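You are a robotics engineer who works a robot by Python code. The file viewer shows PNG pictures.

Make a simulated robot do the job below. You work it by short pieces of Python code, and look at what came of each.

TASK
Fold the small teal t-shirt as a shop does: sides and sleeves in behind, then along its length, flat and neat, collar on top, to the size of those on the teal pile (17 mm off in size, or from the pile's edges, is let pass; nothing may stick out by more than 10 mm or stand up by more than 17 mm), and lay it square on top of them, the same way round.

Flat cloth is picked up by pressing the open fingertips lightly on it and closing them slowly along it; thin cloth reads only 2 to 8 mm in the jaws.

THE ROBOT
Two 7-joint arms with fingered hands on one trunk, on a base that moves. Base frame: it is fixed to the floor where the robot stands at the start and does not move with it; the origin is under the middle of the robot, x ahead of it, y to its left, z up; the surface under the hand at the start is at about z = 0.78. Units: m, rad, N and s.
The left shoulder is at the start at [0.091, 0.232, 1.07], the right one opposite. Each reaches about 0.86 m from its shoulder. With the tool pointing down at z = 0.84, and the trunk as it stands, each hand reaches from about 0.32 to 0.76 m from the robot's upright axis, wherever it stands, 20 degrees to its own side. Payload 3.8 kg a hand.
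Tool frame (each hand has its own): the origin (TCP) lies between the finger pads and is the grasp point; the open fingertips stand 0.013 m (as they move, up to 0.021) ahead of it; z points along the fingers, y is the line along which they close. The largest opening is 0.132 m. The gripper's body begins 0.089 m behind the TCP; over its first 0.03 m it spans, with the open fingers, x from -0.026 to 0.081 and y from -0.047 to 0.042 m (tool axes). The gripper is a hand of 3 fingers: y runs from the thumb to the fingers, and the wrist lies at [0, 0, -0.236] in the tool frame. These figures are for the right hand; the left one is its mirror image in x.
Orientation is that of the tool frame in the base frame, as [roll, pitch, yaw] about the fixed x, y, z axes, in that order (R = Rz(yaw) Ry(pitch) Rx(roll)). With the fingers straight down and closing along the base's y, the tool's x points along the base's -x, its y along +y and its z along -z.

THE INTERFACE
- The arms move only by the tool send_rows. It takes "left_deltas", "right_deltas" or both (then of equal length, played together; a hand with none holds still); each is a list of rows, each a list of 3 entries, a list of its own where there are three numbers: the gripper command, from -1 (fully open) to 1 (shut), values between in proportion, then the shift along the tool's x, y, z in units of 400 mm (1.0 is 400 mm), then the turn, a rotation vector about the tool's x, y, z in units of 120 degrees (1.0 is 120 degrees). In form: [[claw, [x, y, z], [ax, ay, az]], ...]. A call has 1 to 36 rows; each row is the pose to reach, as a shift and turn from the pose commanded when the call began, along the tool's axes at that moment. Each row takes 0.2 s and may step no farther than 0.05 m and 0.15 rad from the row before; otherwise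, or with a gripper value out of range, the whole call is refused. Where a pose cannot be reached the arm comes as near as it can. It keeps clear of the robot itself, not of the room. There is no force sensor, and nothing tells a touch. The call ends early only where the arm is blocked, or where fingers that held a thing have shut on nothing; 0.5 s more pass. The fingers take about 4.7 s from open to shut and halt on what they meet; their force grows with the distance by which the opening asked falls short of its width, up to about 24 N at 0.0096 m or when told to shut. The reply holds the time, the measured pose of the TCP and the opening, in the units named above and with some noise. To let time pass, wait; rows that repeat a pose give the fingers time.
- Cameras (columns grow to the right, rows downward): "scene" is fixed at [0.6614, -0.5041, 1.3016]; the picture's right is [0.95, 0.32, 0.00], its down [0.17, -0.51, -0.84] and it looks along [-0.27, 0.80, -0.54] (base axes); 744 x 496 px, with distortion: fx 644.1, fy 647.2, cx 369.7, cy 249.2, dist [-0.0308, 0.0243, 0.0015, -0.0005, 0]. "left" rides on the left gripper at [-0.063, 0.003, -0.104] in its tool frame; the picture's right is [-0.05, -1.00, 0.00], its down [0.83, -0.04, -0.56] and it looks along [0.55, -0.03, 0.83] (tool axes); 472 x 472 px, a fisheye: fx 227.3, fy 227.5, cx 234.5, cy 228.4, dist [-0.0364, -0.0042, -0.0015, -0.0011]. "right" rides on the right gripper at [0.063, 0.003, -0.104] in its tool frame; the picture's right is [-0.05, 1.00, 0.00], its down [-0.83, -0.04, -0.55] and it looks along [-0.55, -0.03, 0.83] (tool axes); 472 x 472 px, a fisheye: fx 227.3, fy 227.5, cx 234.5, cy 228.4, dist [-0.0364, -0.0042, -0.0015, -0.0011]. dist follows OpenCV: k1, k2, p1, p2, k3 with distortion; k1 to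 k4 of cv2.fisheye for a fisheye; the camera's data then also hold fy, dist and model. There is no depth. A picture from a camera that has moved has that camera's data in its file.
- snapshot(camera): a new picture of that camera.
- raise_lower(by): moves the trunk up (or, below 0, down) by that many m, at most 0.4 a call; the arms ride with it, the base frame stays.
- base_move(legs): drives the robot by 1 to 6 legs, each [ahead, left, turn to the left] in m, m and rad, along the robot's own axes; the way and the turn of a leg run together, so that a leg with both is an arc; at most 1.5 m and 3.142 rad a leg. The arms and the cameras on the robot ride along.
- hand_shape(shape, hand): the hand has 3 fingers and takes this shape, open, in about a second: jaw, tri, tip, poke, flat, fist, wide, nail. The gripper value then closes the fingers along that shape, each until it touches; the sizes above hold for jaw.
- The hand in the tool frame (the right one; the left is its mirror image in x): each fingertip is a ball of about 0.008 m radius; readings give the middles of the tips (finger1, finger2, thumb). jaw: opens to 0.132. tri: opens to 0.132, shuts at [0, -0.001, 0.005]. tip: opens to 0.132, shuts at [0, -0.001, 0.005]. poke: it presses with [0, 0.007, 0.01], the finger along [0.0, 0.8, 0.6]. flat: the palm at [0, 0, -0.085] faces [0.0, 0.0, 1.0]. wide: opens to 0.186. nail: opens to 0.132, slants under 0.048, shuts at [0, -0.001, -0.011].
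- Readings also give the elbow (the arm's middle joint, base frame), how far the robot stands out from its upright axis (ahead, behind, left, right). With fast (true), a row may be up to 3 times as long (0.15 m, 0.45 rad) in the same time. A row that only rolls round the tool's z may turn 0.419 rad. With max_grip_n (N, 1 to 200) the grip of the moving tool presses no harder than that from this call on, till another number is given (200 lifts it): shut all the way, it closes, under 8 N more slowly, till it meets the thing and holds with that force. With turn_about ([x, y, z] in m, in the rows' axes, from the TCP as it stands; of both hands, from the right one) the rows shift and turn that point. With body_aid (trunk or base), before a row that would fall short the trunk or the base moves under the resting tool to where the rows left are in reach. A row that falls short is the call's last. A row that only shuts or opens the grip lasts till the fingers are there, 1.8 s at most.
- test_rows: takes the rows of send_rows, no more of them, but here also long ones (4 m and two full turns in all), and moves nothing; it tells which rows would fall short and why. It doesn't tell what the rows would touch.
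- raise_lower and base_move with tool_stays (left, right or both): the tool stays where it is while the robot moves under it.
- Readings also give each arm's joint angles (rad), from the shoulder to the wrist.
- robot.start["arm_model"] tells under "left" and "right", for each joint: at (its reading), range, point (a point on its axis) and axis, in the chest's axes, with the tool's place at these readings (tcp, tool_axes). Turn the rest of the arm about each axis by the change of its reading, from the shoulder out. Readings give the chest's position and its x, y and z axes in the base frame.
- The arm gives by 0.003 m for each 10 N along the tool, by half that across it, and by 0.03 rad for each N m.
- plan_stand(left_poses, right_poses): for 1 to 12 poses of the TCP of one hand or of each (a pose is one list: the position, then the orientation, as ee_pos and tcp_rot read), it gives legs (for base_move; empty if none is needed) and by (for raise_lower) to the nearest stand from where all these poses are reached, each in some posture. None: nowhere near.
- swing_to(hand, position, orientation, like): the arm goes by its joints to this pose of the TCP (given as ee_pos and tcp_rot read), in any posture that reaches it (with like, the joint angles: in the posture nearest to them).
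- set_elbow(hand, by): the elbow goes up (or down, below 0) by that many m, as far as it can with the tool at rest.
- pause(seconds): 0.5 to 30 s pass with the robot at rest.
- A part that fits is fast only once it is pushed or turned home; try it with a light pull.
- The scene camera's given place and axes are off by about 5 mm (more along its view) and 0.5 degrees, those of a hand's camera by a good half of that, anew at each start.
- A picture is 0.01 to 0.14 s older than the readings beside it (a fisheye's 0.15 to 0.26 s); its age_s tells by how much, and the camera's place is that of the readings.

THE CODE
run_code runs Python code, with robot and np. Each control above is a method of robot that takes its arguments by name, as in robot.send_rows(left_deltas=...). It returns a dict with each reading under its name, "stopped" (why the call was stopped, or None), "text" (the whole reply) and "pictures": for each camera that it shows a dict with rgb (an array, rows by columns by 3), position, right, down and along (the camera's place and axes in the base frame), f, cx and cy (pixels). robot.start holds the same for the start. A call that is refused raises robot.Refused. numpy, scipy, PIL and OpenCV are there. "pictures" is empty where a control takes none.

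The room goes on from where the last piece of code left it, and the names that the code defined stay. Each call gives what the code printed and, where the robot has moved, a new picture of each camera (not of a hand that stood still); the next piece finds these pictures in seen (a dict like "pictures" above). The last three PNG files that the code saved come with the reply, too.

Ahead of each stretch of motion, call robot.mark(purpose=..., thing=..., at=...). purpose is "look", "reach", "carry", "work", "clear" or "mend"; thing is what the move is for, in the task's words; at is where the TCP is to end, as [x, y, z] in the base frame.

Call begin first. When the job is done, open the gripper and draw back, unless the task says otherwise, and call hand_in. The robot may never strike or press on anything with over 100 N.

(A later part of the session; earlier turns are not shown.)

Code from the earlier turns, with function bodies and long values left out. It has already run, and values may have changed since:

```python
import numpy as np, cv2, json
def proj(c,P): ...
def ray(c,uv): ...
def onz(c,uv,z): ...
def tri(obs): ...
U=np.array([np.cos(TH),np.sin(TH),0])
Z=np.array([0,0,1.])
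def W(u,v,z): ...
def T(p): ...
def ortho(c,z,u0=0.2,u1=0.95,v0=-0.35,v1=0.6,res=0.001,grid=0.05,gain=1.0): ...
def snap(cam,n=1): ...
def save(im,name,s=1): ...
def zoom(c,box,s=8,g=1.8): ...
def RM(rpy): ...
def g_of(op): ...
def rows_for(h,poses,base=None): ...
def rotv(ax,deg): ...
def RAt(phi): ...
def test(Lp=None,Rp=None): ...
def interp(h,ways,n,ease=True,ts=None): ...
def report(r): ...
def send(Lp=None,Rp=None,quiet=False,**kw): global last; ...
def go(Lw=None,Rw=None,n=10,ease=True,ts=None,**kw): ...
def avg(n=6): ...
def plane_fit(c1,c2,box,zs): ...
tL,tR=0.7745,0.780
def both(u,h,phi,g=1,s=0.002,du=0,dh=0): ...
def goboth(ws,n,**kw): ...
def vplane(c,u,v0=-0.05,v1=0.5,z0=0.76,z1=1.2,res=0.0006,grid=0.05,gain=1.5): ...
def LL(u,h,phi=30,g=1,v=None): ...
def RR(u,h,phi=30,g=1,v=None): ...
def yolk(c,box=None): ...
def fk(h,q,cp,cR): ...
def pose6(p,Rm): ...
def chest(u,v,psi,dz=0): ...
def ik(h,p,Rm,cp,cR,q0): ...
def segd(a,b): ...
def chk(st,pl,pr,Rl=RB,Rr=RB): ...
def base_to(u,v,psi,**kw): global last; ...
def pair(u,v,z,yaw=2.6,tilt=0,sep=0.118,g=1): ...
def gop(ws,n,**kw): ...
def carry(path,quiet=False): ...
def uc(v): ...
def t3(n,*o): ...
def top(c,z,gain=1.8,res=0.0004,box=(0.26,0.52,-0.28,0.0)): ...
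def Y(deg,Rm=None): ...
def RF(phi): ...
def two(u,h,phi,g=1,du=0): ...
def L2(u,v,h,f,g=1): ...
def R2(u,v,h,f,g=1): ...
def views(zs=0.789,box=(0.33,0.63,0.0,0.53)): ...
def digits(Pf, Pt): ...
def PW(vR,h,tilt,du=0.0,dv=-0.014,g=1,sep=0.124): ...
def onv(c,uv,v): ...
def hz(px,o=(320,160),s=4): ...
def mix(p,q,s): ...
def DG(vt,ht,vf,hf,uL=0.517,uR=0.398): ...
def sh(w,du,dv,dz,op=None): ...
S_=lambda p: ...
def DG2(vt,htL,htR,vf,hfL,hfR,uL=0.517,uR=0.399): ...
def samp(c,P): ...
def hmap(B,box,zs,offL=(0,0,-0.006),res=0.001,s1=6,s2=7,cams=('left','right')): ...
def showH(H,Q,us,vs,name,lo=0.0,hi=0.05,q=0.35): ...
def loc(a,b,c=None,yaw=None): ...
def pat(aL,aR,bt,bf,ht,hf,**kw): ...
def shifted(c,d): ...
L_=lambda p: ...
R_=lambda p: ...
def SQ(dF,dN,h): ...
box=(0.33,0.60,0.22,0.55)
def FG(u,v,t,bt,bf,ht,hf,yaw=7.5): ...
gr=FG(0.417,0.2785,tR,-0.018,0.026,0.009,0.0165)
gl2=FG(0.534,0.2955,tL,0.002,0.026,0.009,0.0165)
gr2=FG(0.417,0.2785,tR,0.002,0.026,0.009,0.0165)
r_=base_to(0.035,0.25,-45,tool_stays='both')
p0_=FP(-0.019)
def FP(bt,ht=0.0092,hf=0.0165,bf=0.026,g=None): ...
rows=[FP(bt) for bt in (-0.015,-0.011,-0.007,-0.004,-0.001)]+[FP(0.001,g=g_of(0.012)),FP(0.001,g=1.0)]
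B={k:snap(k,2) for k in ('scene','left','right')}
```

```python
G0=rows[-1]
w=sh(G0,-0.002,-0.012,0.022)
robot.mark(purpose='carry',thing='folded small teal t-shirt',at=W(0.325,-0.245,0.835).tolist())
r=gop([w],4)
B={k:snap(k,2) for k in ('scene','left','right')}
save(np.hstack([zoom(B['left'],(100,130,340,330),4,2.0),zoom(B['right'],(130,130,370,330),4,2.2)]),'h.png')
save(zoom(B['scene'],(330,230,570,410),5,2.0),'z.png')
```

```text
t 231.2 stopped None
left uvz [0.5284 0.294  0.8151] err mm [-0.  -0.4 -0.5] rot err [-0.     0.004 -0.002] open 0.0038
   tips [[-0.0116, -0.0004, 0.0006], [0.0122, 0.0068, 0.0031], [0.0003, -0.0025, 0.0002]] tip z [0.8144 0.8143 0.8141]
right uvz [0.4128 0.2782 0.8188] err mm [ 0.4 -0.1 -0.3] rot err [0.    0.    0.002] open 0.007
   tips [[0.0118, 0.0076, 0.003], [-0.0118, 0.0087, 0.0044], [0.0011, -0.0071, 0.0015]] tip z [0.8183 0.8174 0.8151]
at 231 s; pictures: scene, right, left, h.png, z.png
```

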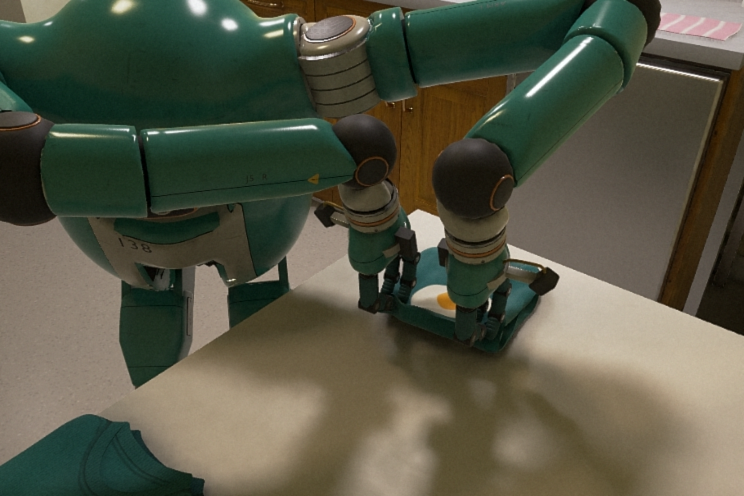

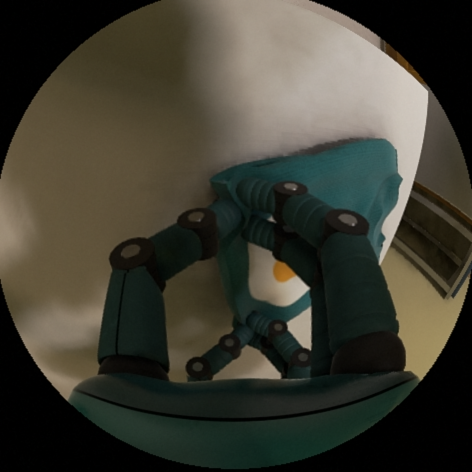

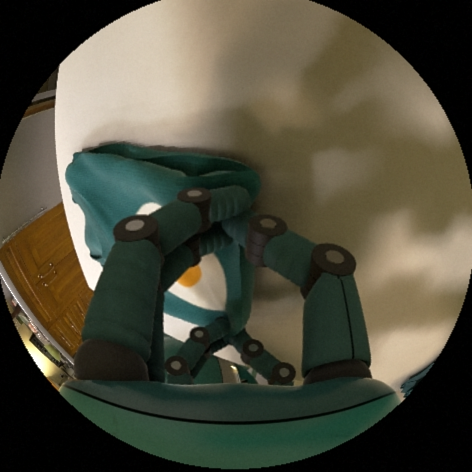

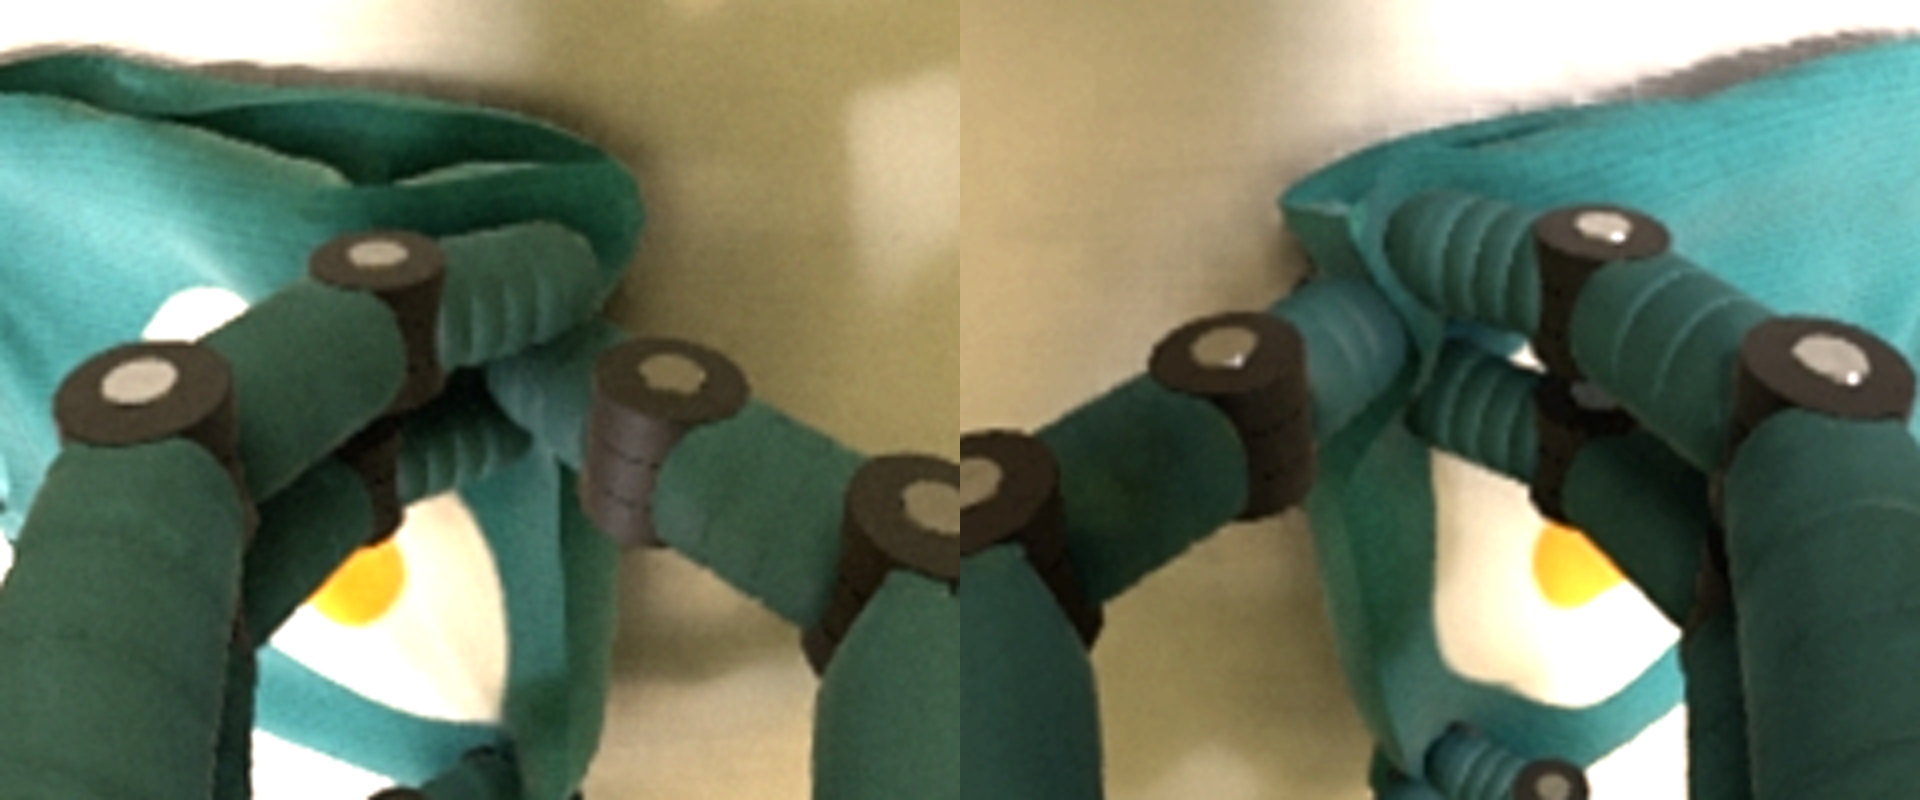

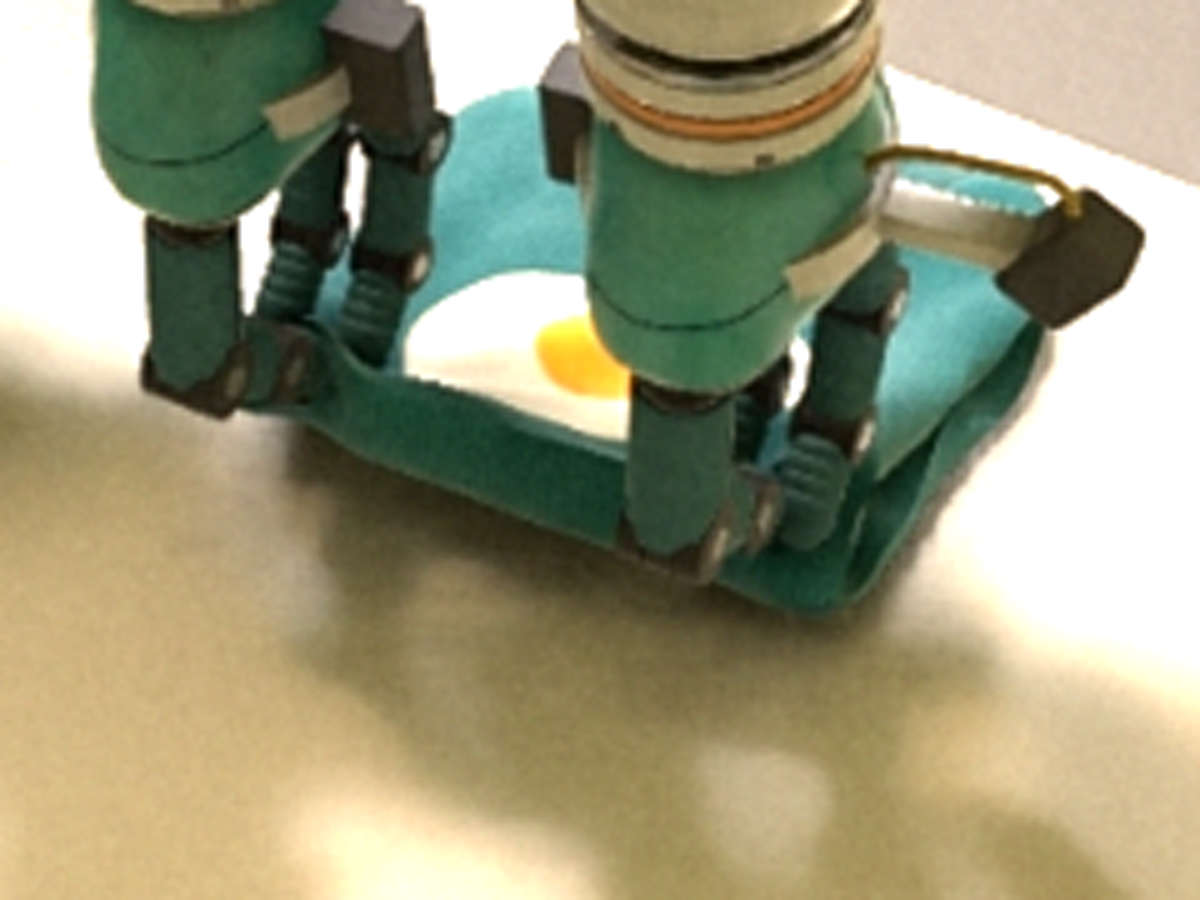

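```python
c0=(G0[0][0]+G0[1][0])/2; print(T(c0))
def CP(u,v,dz,yaw,dt=0,g=1.0):
    Rz=rotv(Z,yaw-7.5); a=rotv(Z,yaw)@U; c=W(u,v,c0[2]+dz)
    return tuple((c+Rz@(x[0]-c0),rotv(a,dt)@Rz@x[1],g) for x in G0)
r=gop([CP(0.453,0.25,0.036,3,5),CP(0.422,0.205,0.042,-2,10)],8)
print(r['left_opening'],r['right_opening'])
if r['left_opening']>0.002 and not r['stopped']:
    r_=base_to(0.041,0.196,-57); report(r_)
B={k:snap(k,2) for k in ('scene','left','right')}
save(np.hstack([zoom(B['left'],(40,100,360,360),3,2.0),zoom(B['right'],(110,100,430,360),3,2.2)]),'h.png')
```

```text
[0.47244353 0.29832254 0.79534531]
t 236.5 stopped None
left uvz [0.4801 0.203  0.8356] err mm [-0.4 -0.3  0. ] rot err [-0.001  0.003 -0.002] open 0.0016
   tips [[-0.0116, -0.0004, 0.0006], [0.012, 0.006, 0.0043], [0.0001, -0.0023, 0.0001]] tip z [0.8348 0.8347 0.8344]
right uvz [0.3634 0.2071 0.8389] err mm [-0.1  0.4 -0.2] rot err [0.001 0.003 0.   ] open 0.0067
   tips [[0.0118, 0.0076, 0.003], [-0.0118, 0.0087, 0.0044], [0.0011, -0.0071, 0.0015]] tip z [0.8399 0.8391 0.8342]
0.0016 0.0067
at 237 s; pictures: scene, right, left, h.png
```

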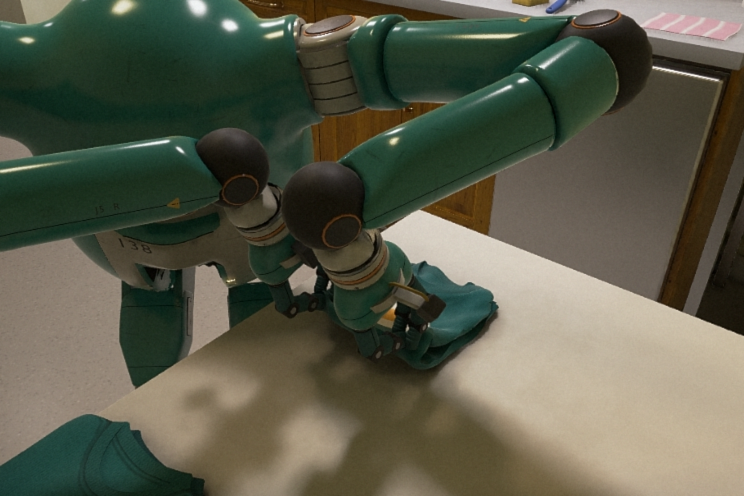

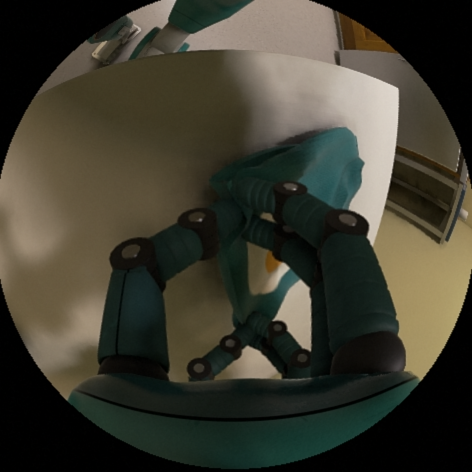

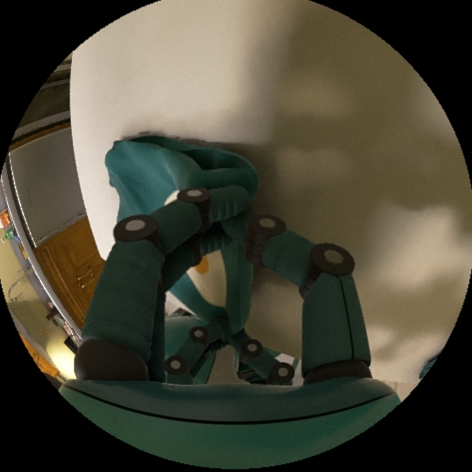

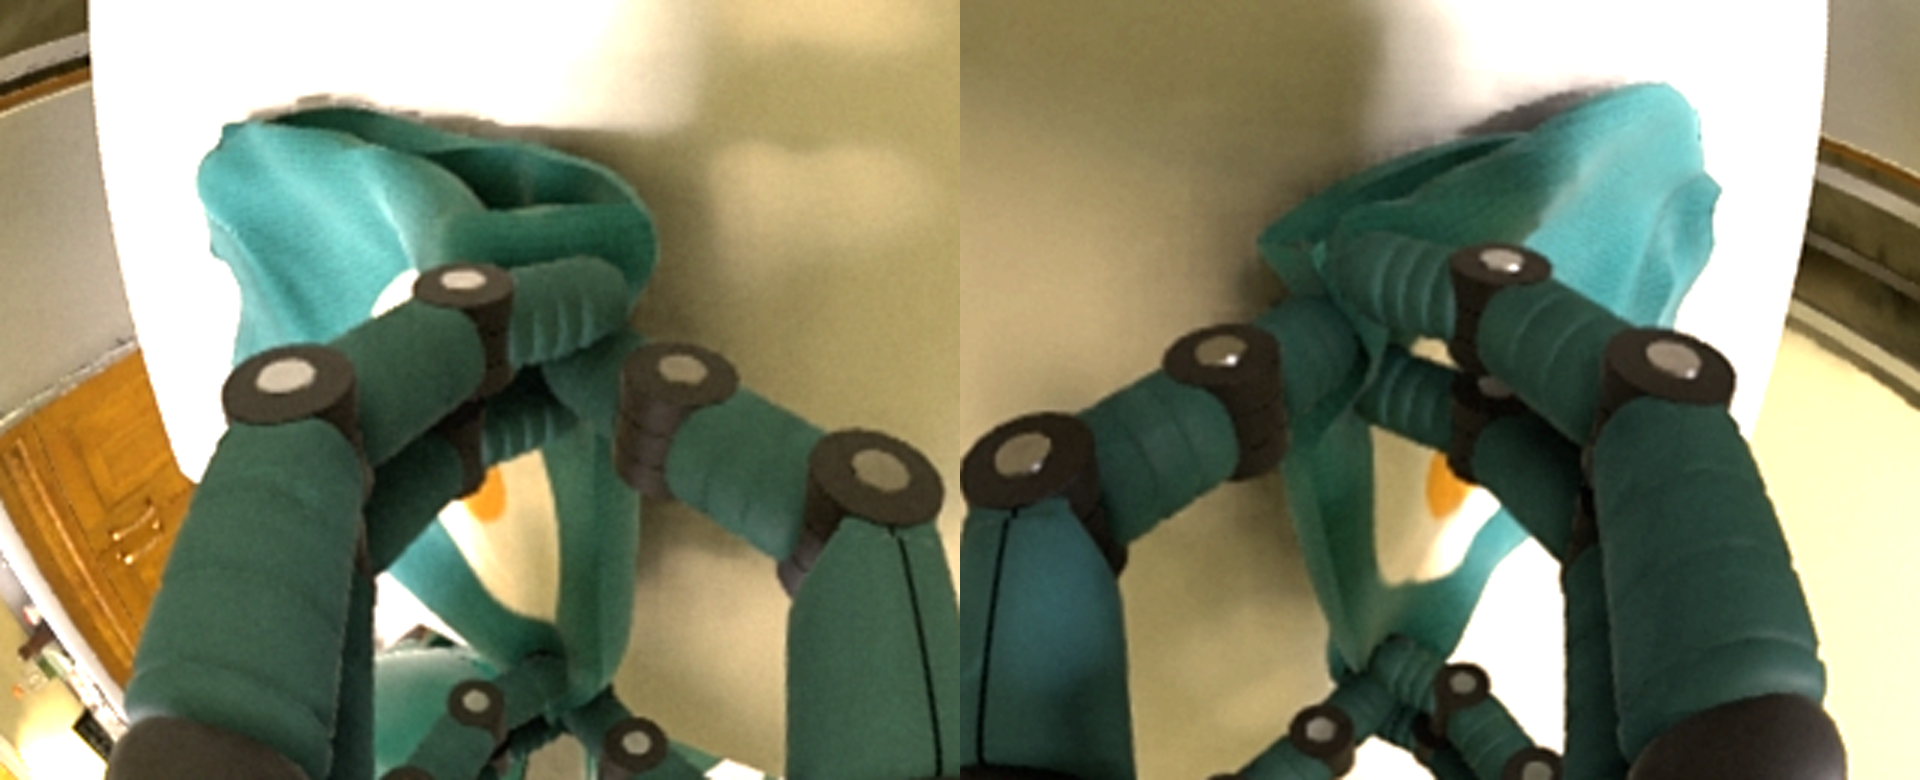

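```python
B={k:snap(k,4) for k in ('scene','left','right')}
save(zoom(B['scene'],(270,230,510,400),5,2.3),'z.png')
save(np.hstack([zoom(B['left'],(150,130,300,280),6,2.6),zoom(B['right'],(180,260,330,390),6,2.8)[:900] if False else np.pad(zoom(B['right'],(180,260,330,390),6,2.8),((0,120),(0,0),(0,0)))]),'h.png')
```

```text
at 237 s; pictures: z.png, h.png
```

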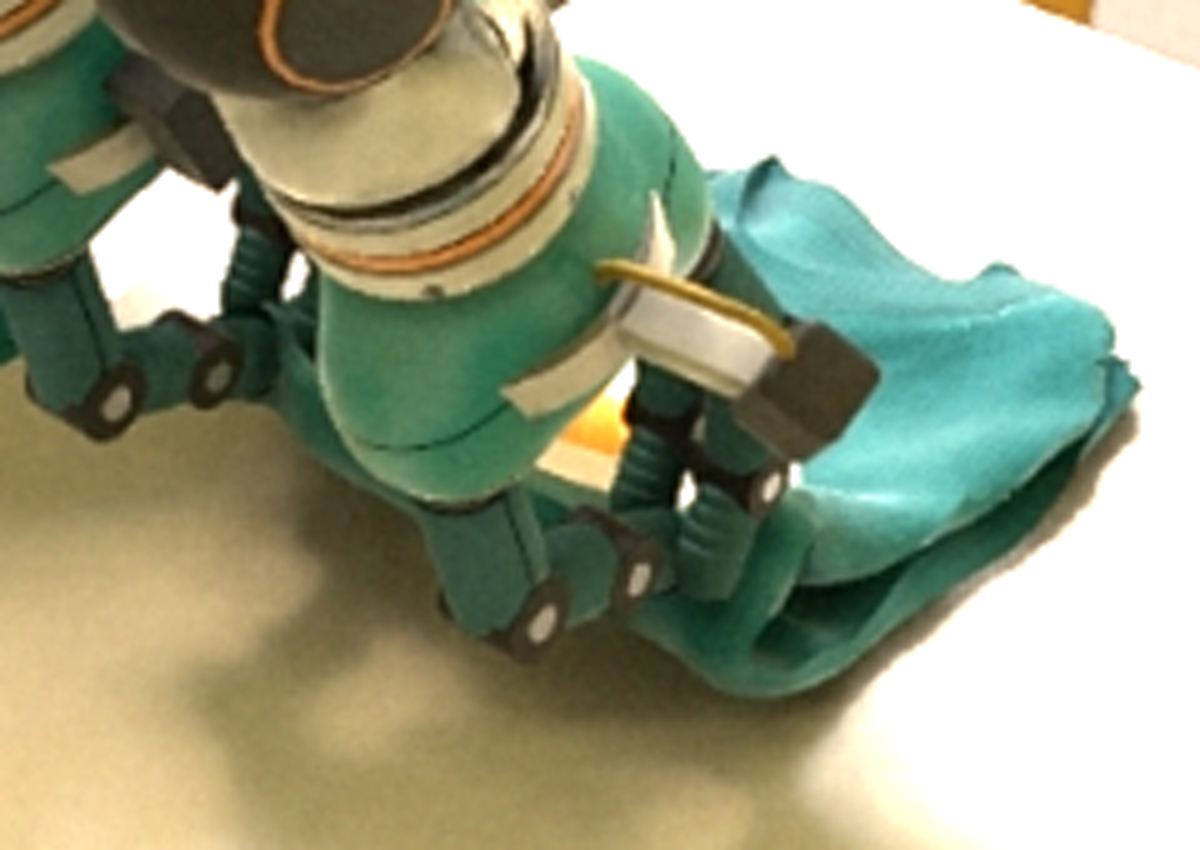

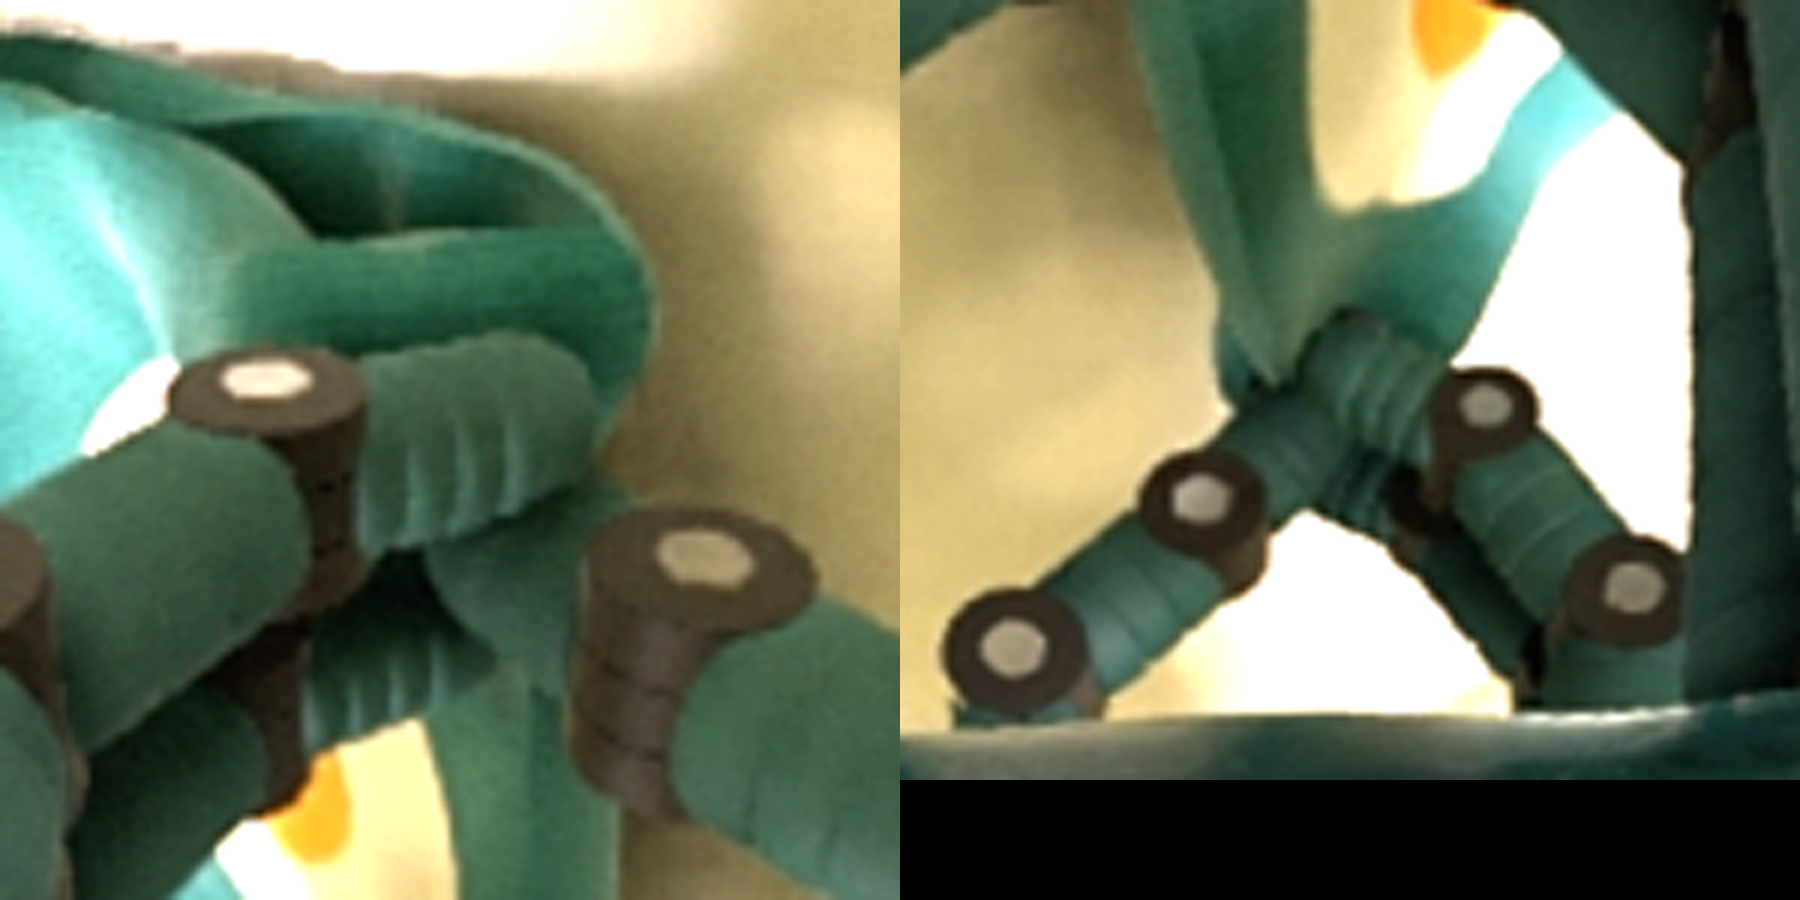

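```python
r_=base_to(0.041,0.196,-57); report(r_)
B={k:snap(k,3) for k in ('scene','left','right')}
save(np.hstack([zoom(B['left'],(100,100,472,380),2.5,2.0),zoom(B['right'],(0,100,372,380),2.5,2.2)]),'h.png')
bx=(0.27,0.56,-0.30,0.32)
save(np.vstack([ortho(B['left'],0.795,*bx,0.0005,gain=1.8),ortho(B['right'],0.80,*bx,0.0005,gain=2.0)]),'o.png')
```

```text
leg [0.04577422999781836, -0.02950812217766028, -0.2086301702956055]
base [0.04  0.202 0.   ] -56.84930234266115 None
t 238.1 stopped None
left uvz [0.4658 0.0589 0.8355] err mm [0. 0. 0.] rot err [0. 0. 0.] open 0.0016
   tips [[-0.0116, -0.0004, 0.0006], [0.012, 0.006, 0.0043], [0.0001, -0.0023, 0.0001]] tip z [0.8347 0.8346 0.8343]
right uvz [0.3518 0.0868 0.8391] err mm [0. 0. 0.] rot err [0. 0. 0.] open 0.0067
   tips [[0.0118, 0.0076, 0.003], [-0.0118, 0.0087, 0.0044], [0.0011, -0.0071, 0.0015]] tip z [0.84   0.8394 0.8344]
at 238 s; pictures: scene, right, left, h.png, o.png
```

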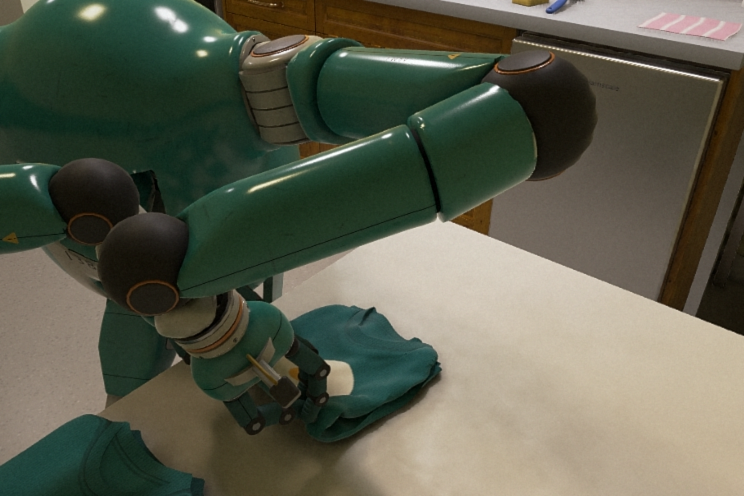

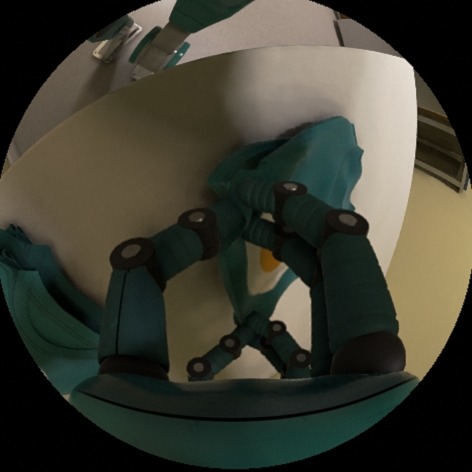

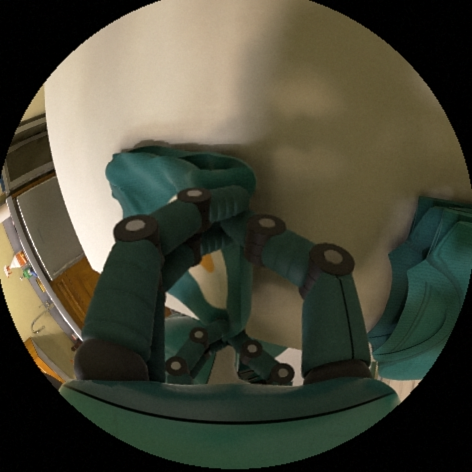

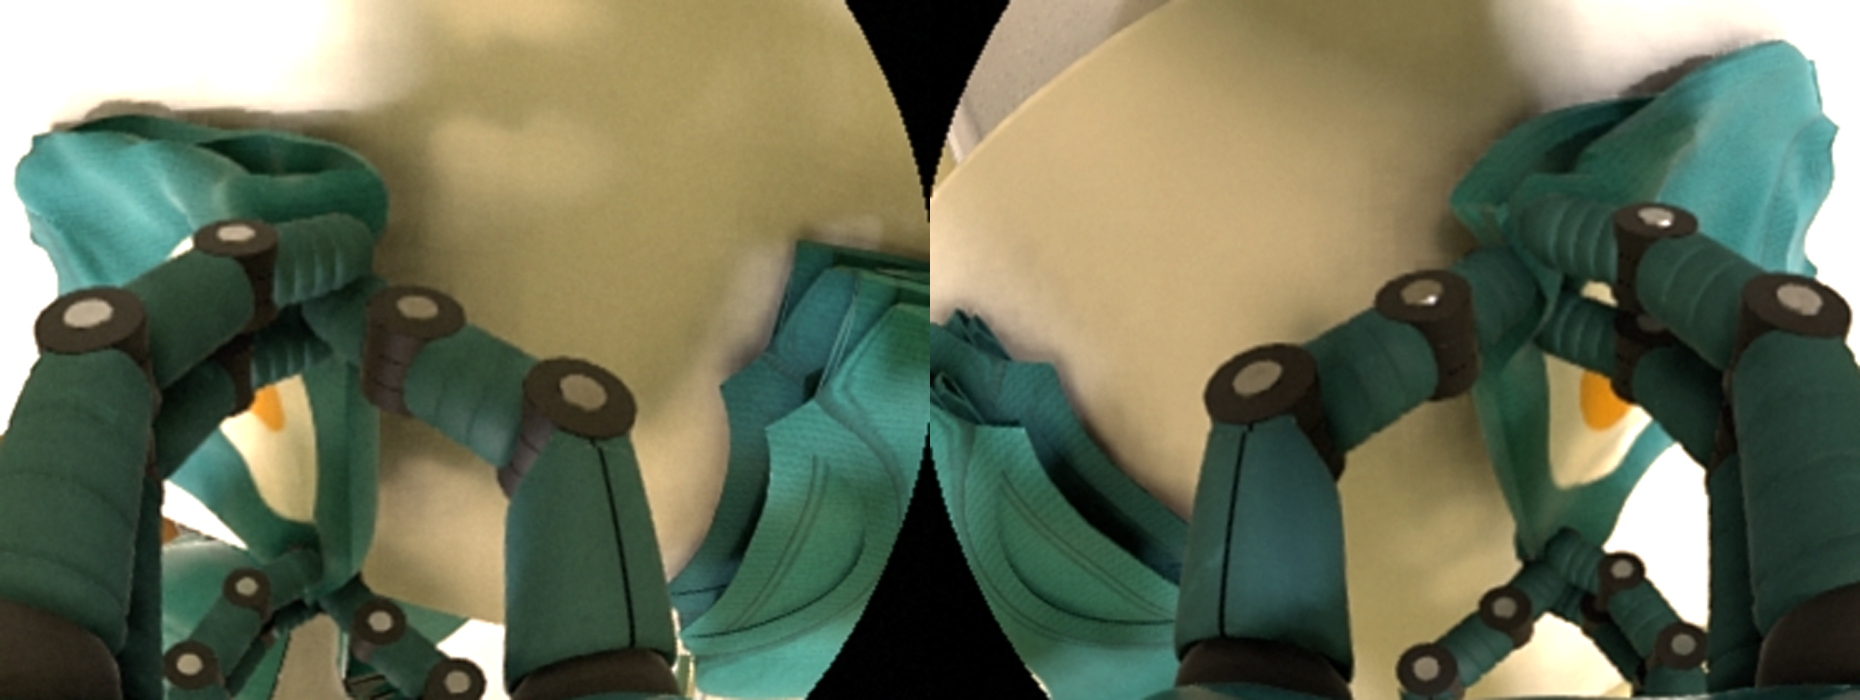

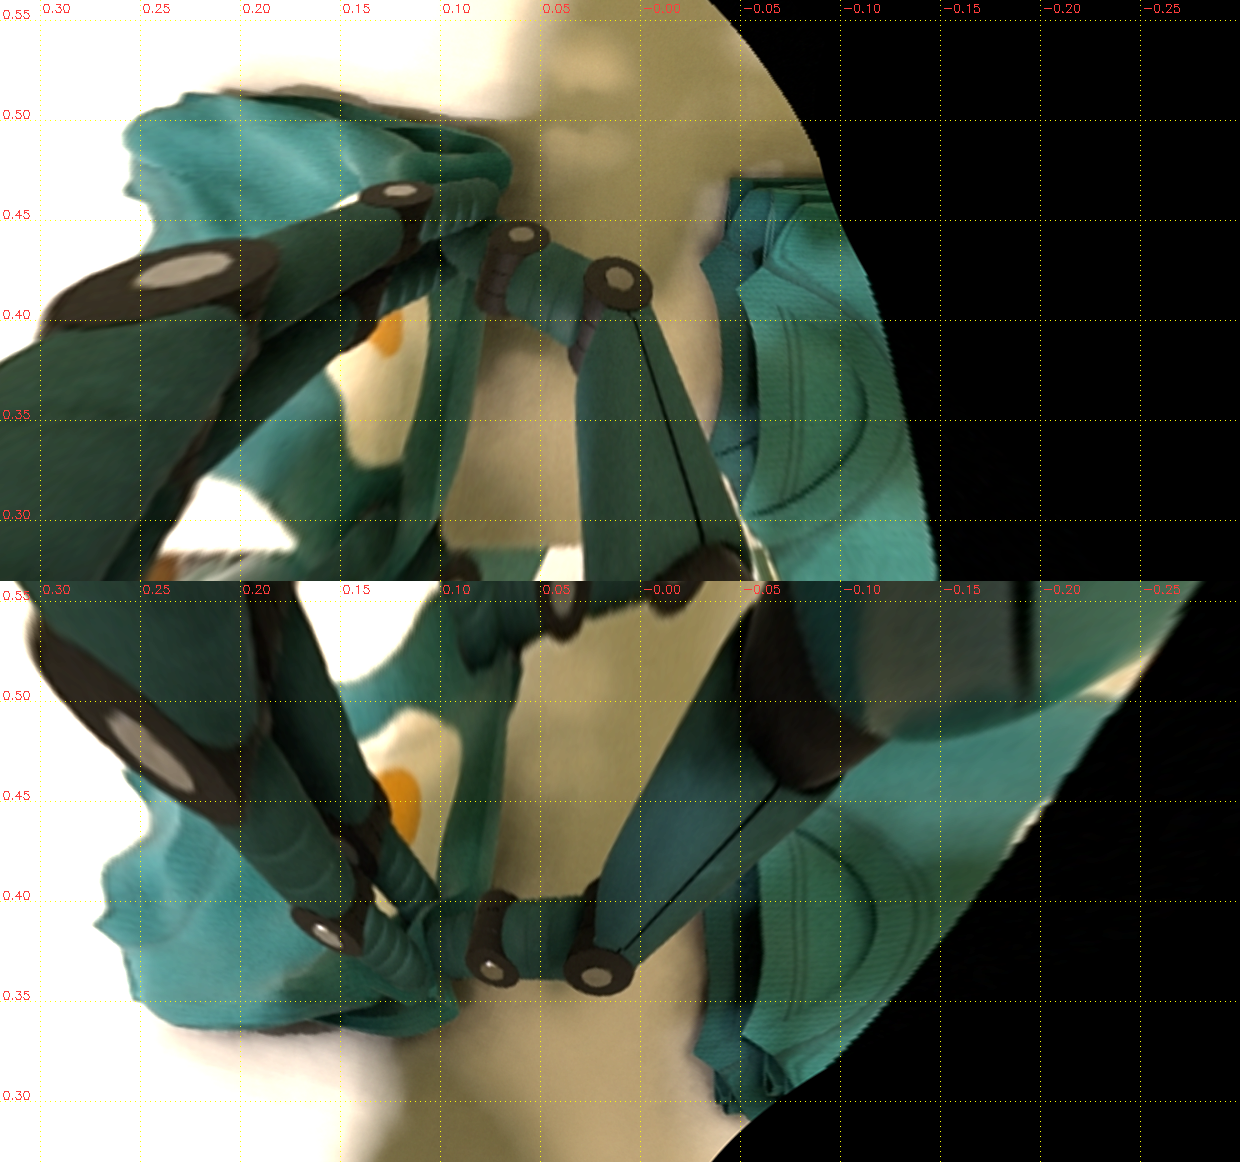

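```python
ws=[CP(0.389,0.02,0.068,-5,10),CP(0.376,-0.04,0.083,1,9),CP(0.376,-0.11,0.084,2,6),CP(0.380,-0.18,0.074,1.5,3)]
Lp=interp('left',[w[0] for w in ws],18);Rp=interp('right',[w[1] for w in ws],18)
rr=robot.test_rows(left_deltas=rows_for('left',Lp),right_deltas=rows_for('right',Rp)); print(rr['text'].split('\n')[0])
if rr['text'].startswith('every row'):
    r=send(Lp,Rp); print(T(r['right_elbow']))
    B={k:snap(k,3) for k in ('scene','left','right')}
    save(np.hstack([zoom(B['left'],(60,100,432,380),2.5,2.0),zoom(B['right'],(40,100,412,380),2.5,2.2)]),'h.png')
    bx=(0.25,0.53,-0.30,0.06)
    save(np.hstack([ortho(B['left'],0.815,*bx,0.0004,gain=1.8),ortho(B['right'],0.82,*bx,0.0004,gain=2.0)]),'o.png')
```

```text
every row is in reach
t 245.6 stopped None
left uvz [ 0.4386 -0.178   0.8675] err mm [ 0.1  0.1 -0.1] rot err [-0.003 -0.     0.002] open 0.0013
   tips [[-0.0116, -0.0004, 0.0006], [0.012, 0.006, 0.0043], [0.0001, -0.0023, 0.0001]] tip z [0.8668 0.8657 0.8666]
right uvz [ 0.321  -0.1816  0.8717] err mm [-0.5  0.3  0.6] rot err [ 0.003 -0.002  0.003] open 0.0054
   tips [[0.0123, 0.0064, 0.0023], [-0.0121, 0.0068, 0.0037], [0.0001, -0.0065, 0.0021]] tip z [0.8719 0.8708 0.8674]
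[ 0.02674032 -0.30281175  1.0692    ]
at 246 s; pictures: scene, right, left, h.png, o.png
```

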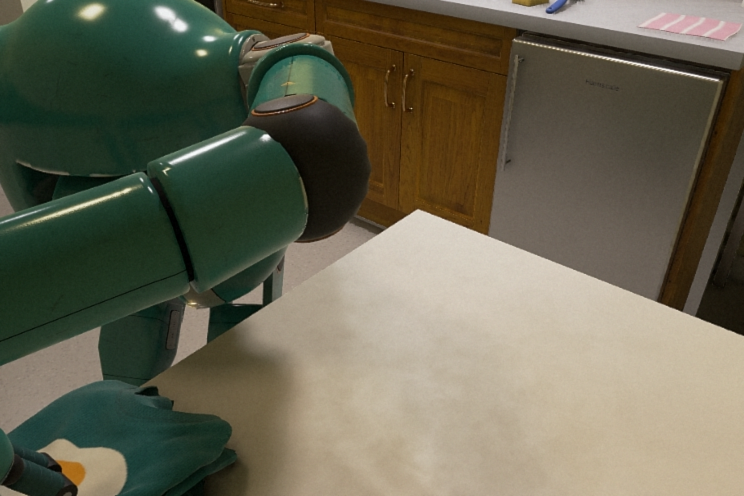

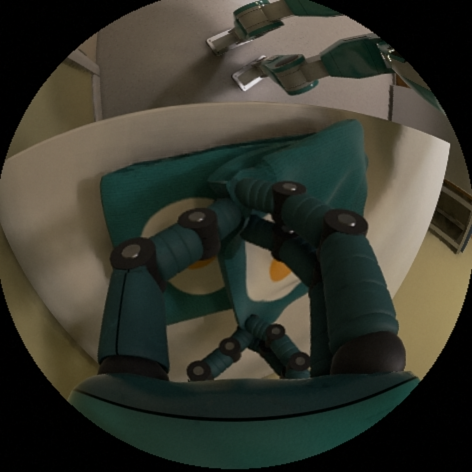

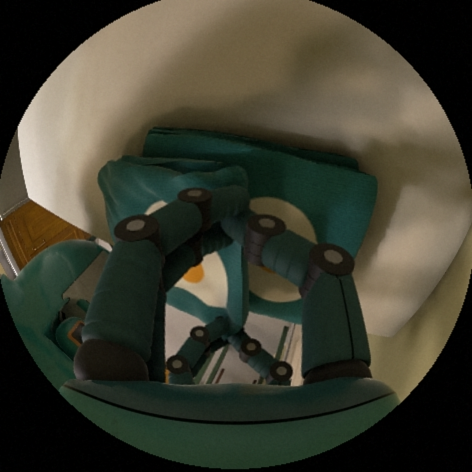

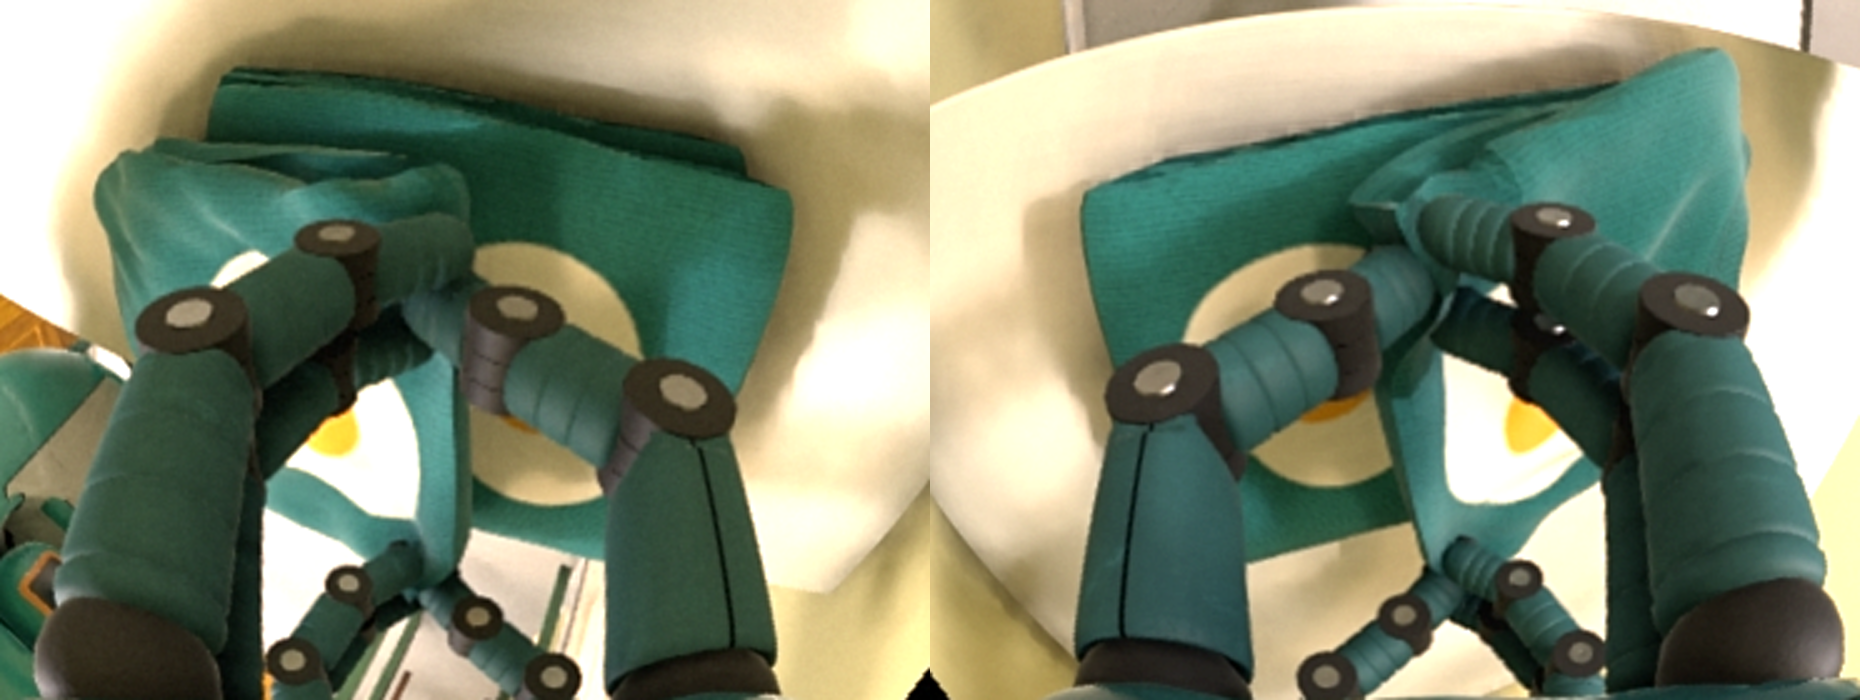

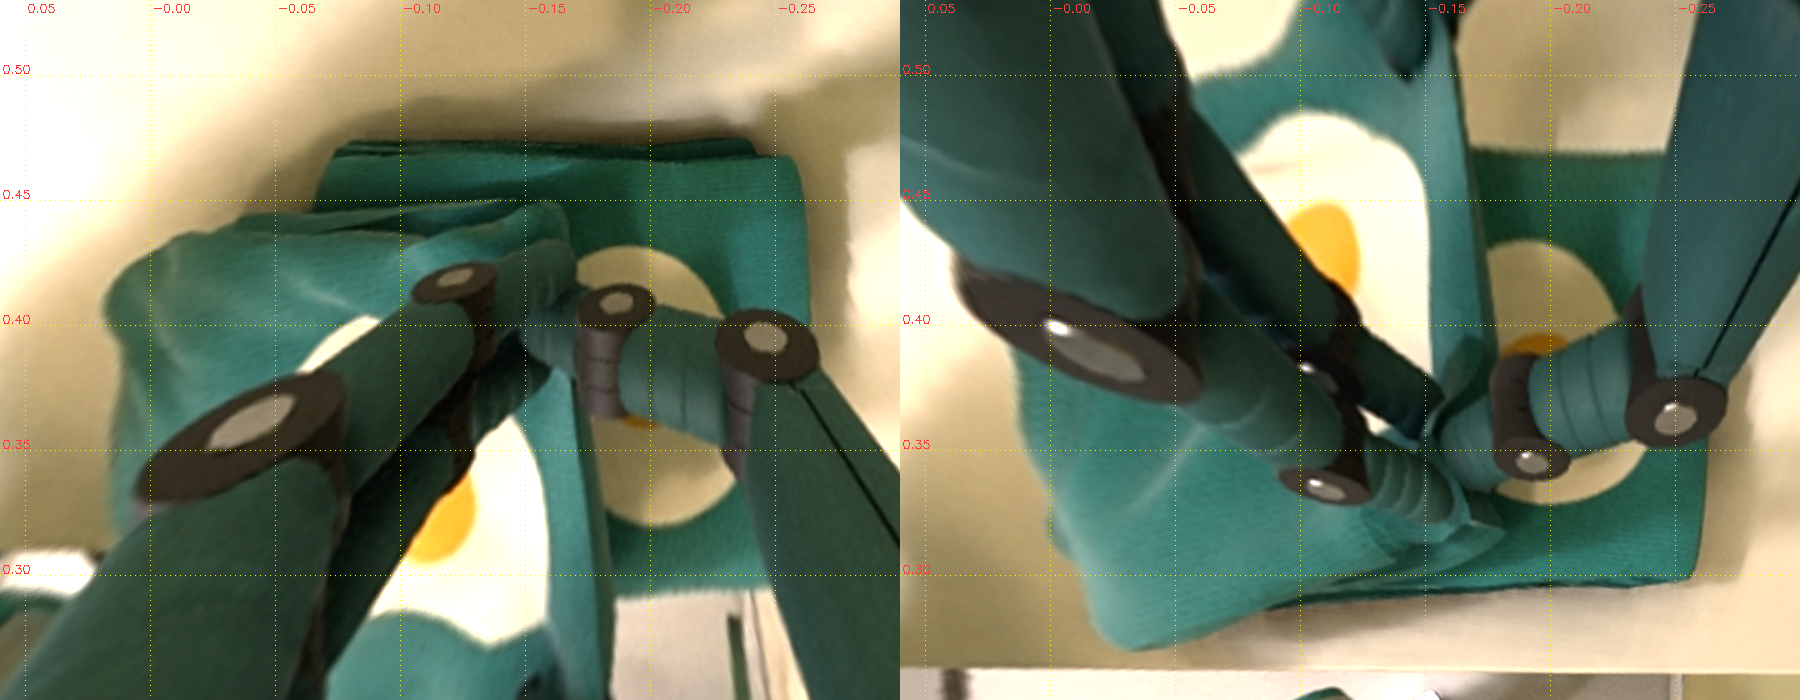

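```python
ws=[CP(0.386,-0.198,0.068,-4,2),CP(0.389,-0.220,0.060,-7,1)]
r=gop(ws,6)
B={k:snap(k,3) for k in ('scene','left','right')}
save(np.hstack([ortho(B['left'],0.82,*bx,0.0004,gain=1.8),ortho(B['right'],0.825,*bx,0.0004,gain=2.0)]),'o.png')
save(zoom(B['scene'],(0,356,260,496),5,2.2),'z.png')
```

```text
t 248.6 stopped None
left uvz [ 0.4474 -0.2263  0.8529] err mm [ 0.2  0.5 -0.7] rot err [ 0.002 -0.     0.   ] open 0.0013
   tips [[-0.0116, -0.0004, 0.0006], [0.012, 0.006, 0.0043], [0.0001, -0.0023, 0.0001]] tip z [0.8522 0.8508 0.852 ]
right uvz [ 0.331  -0.213   0.8567] err mm [ 0.2  0.3 -0.4] rot err [0.003 0.002 0.   ] open 0.0054
   tips [[0.0123, 0.0064, 0.0023], [-0.0121, 0.0068, 0.0037], [0.0001, -0.0065, 0.0021]] tip z [0.8567 0.8555 0.8525]
at 249 s; pictures: scene, right, left, o.png, z.png
```

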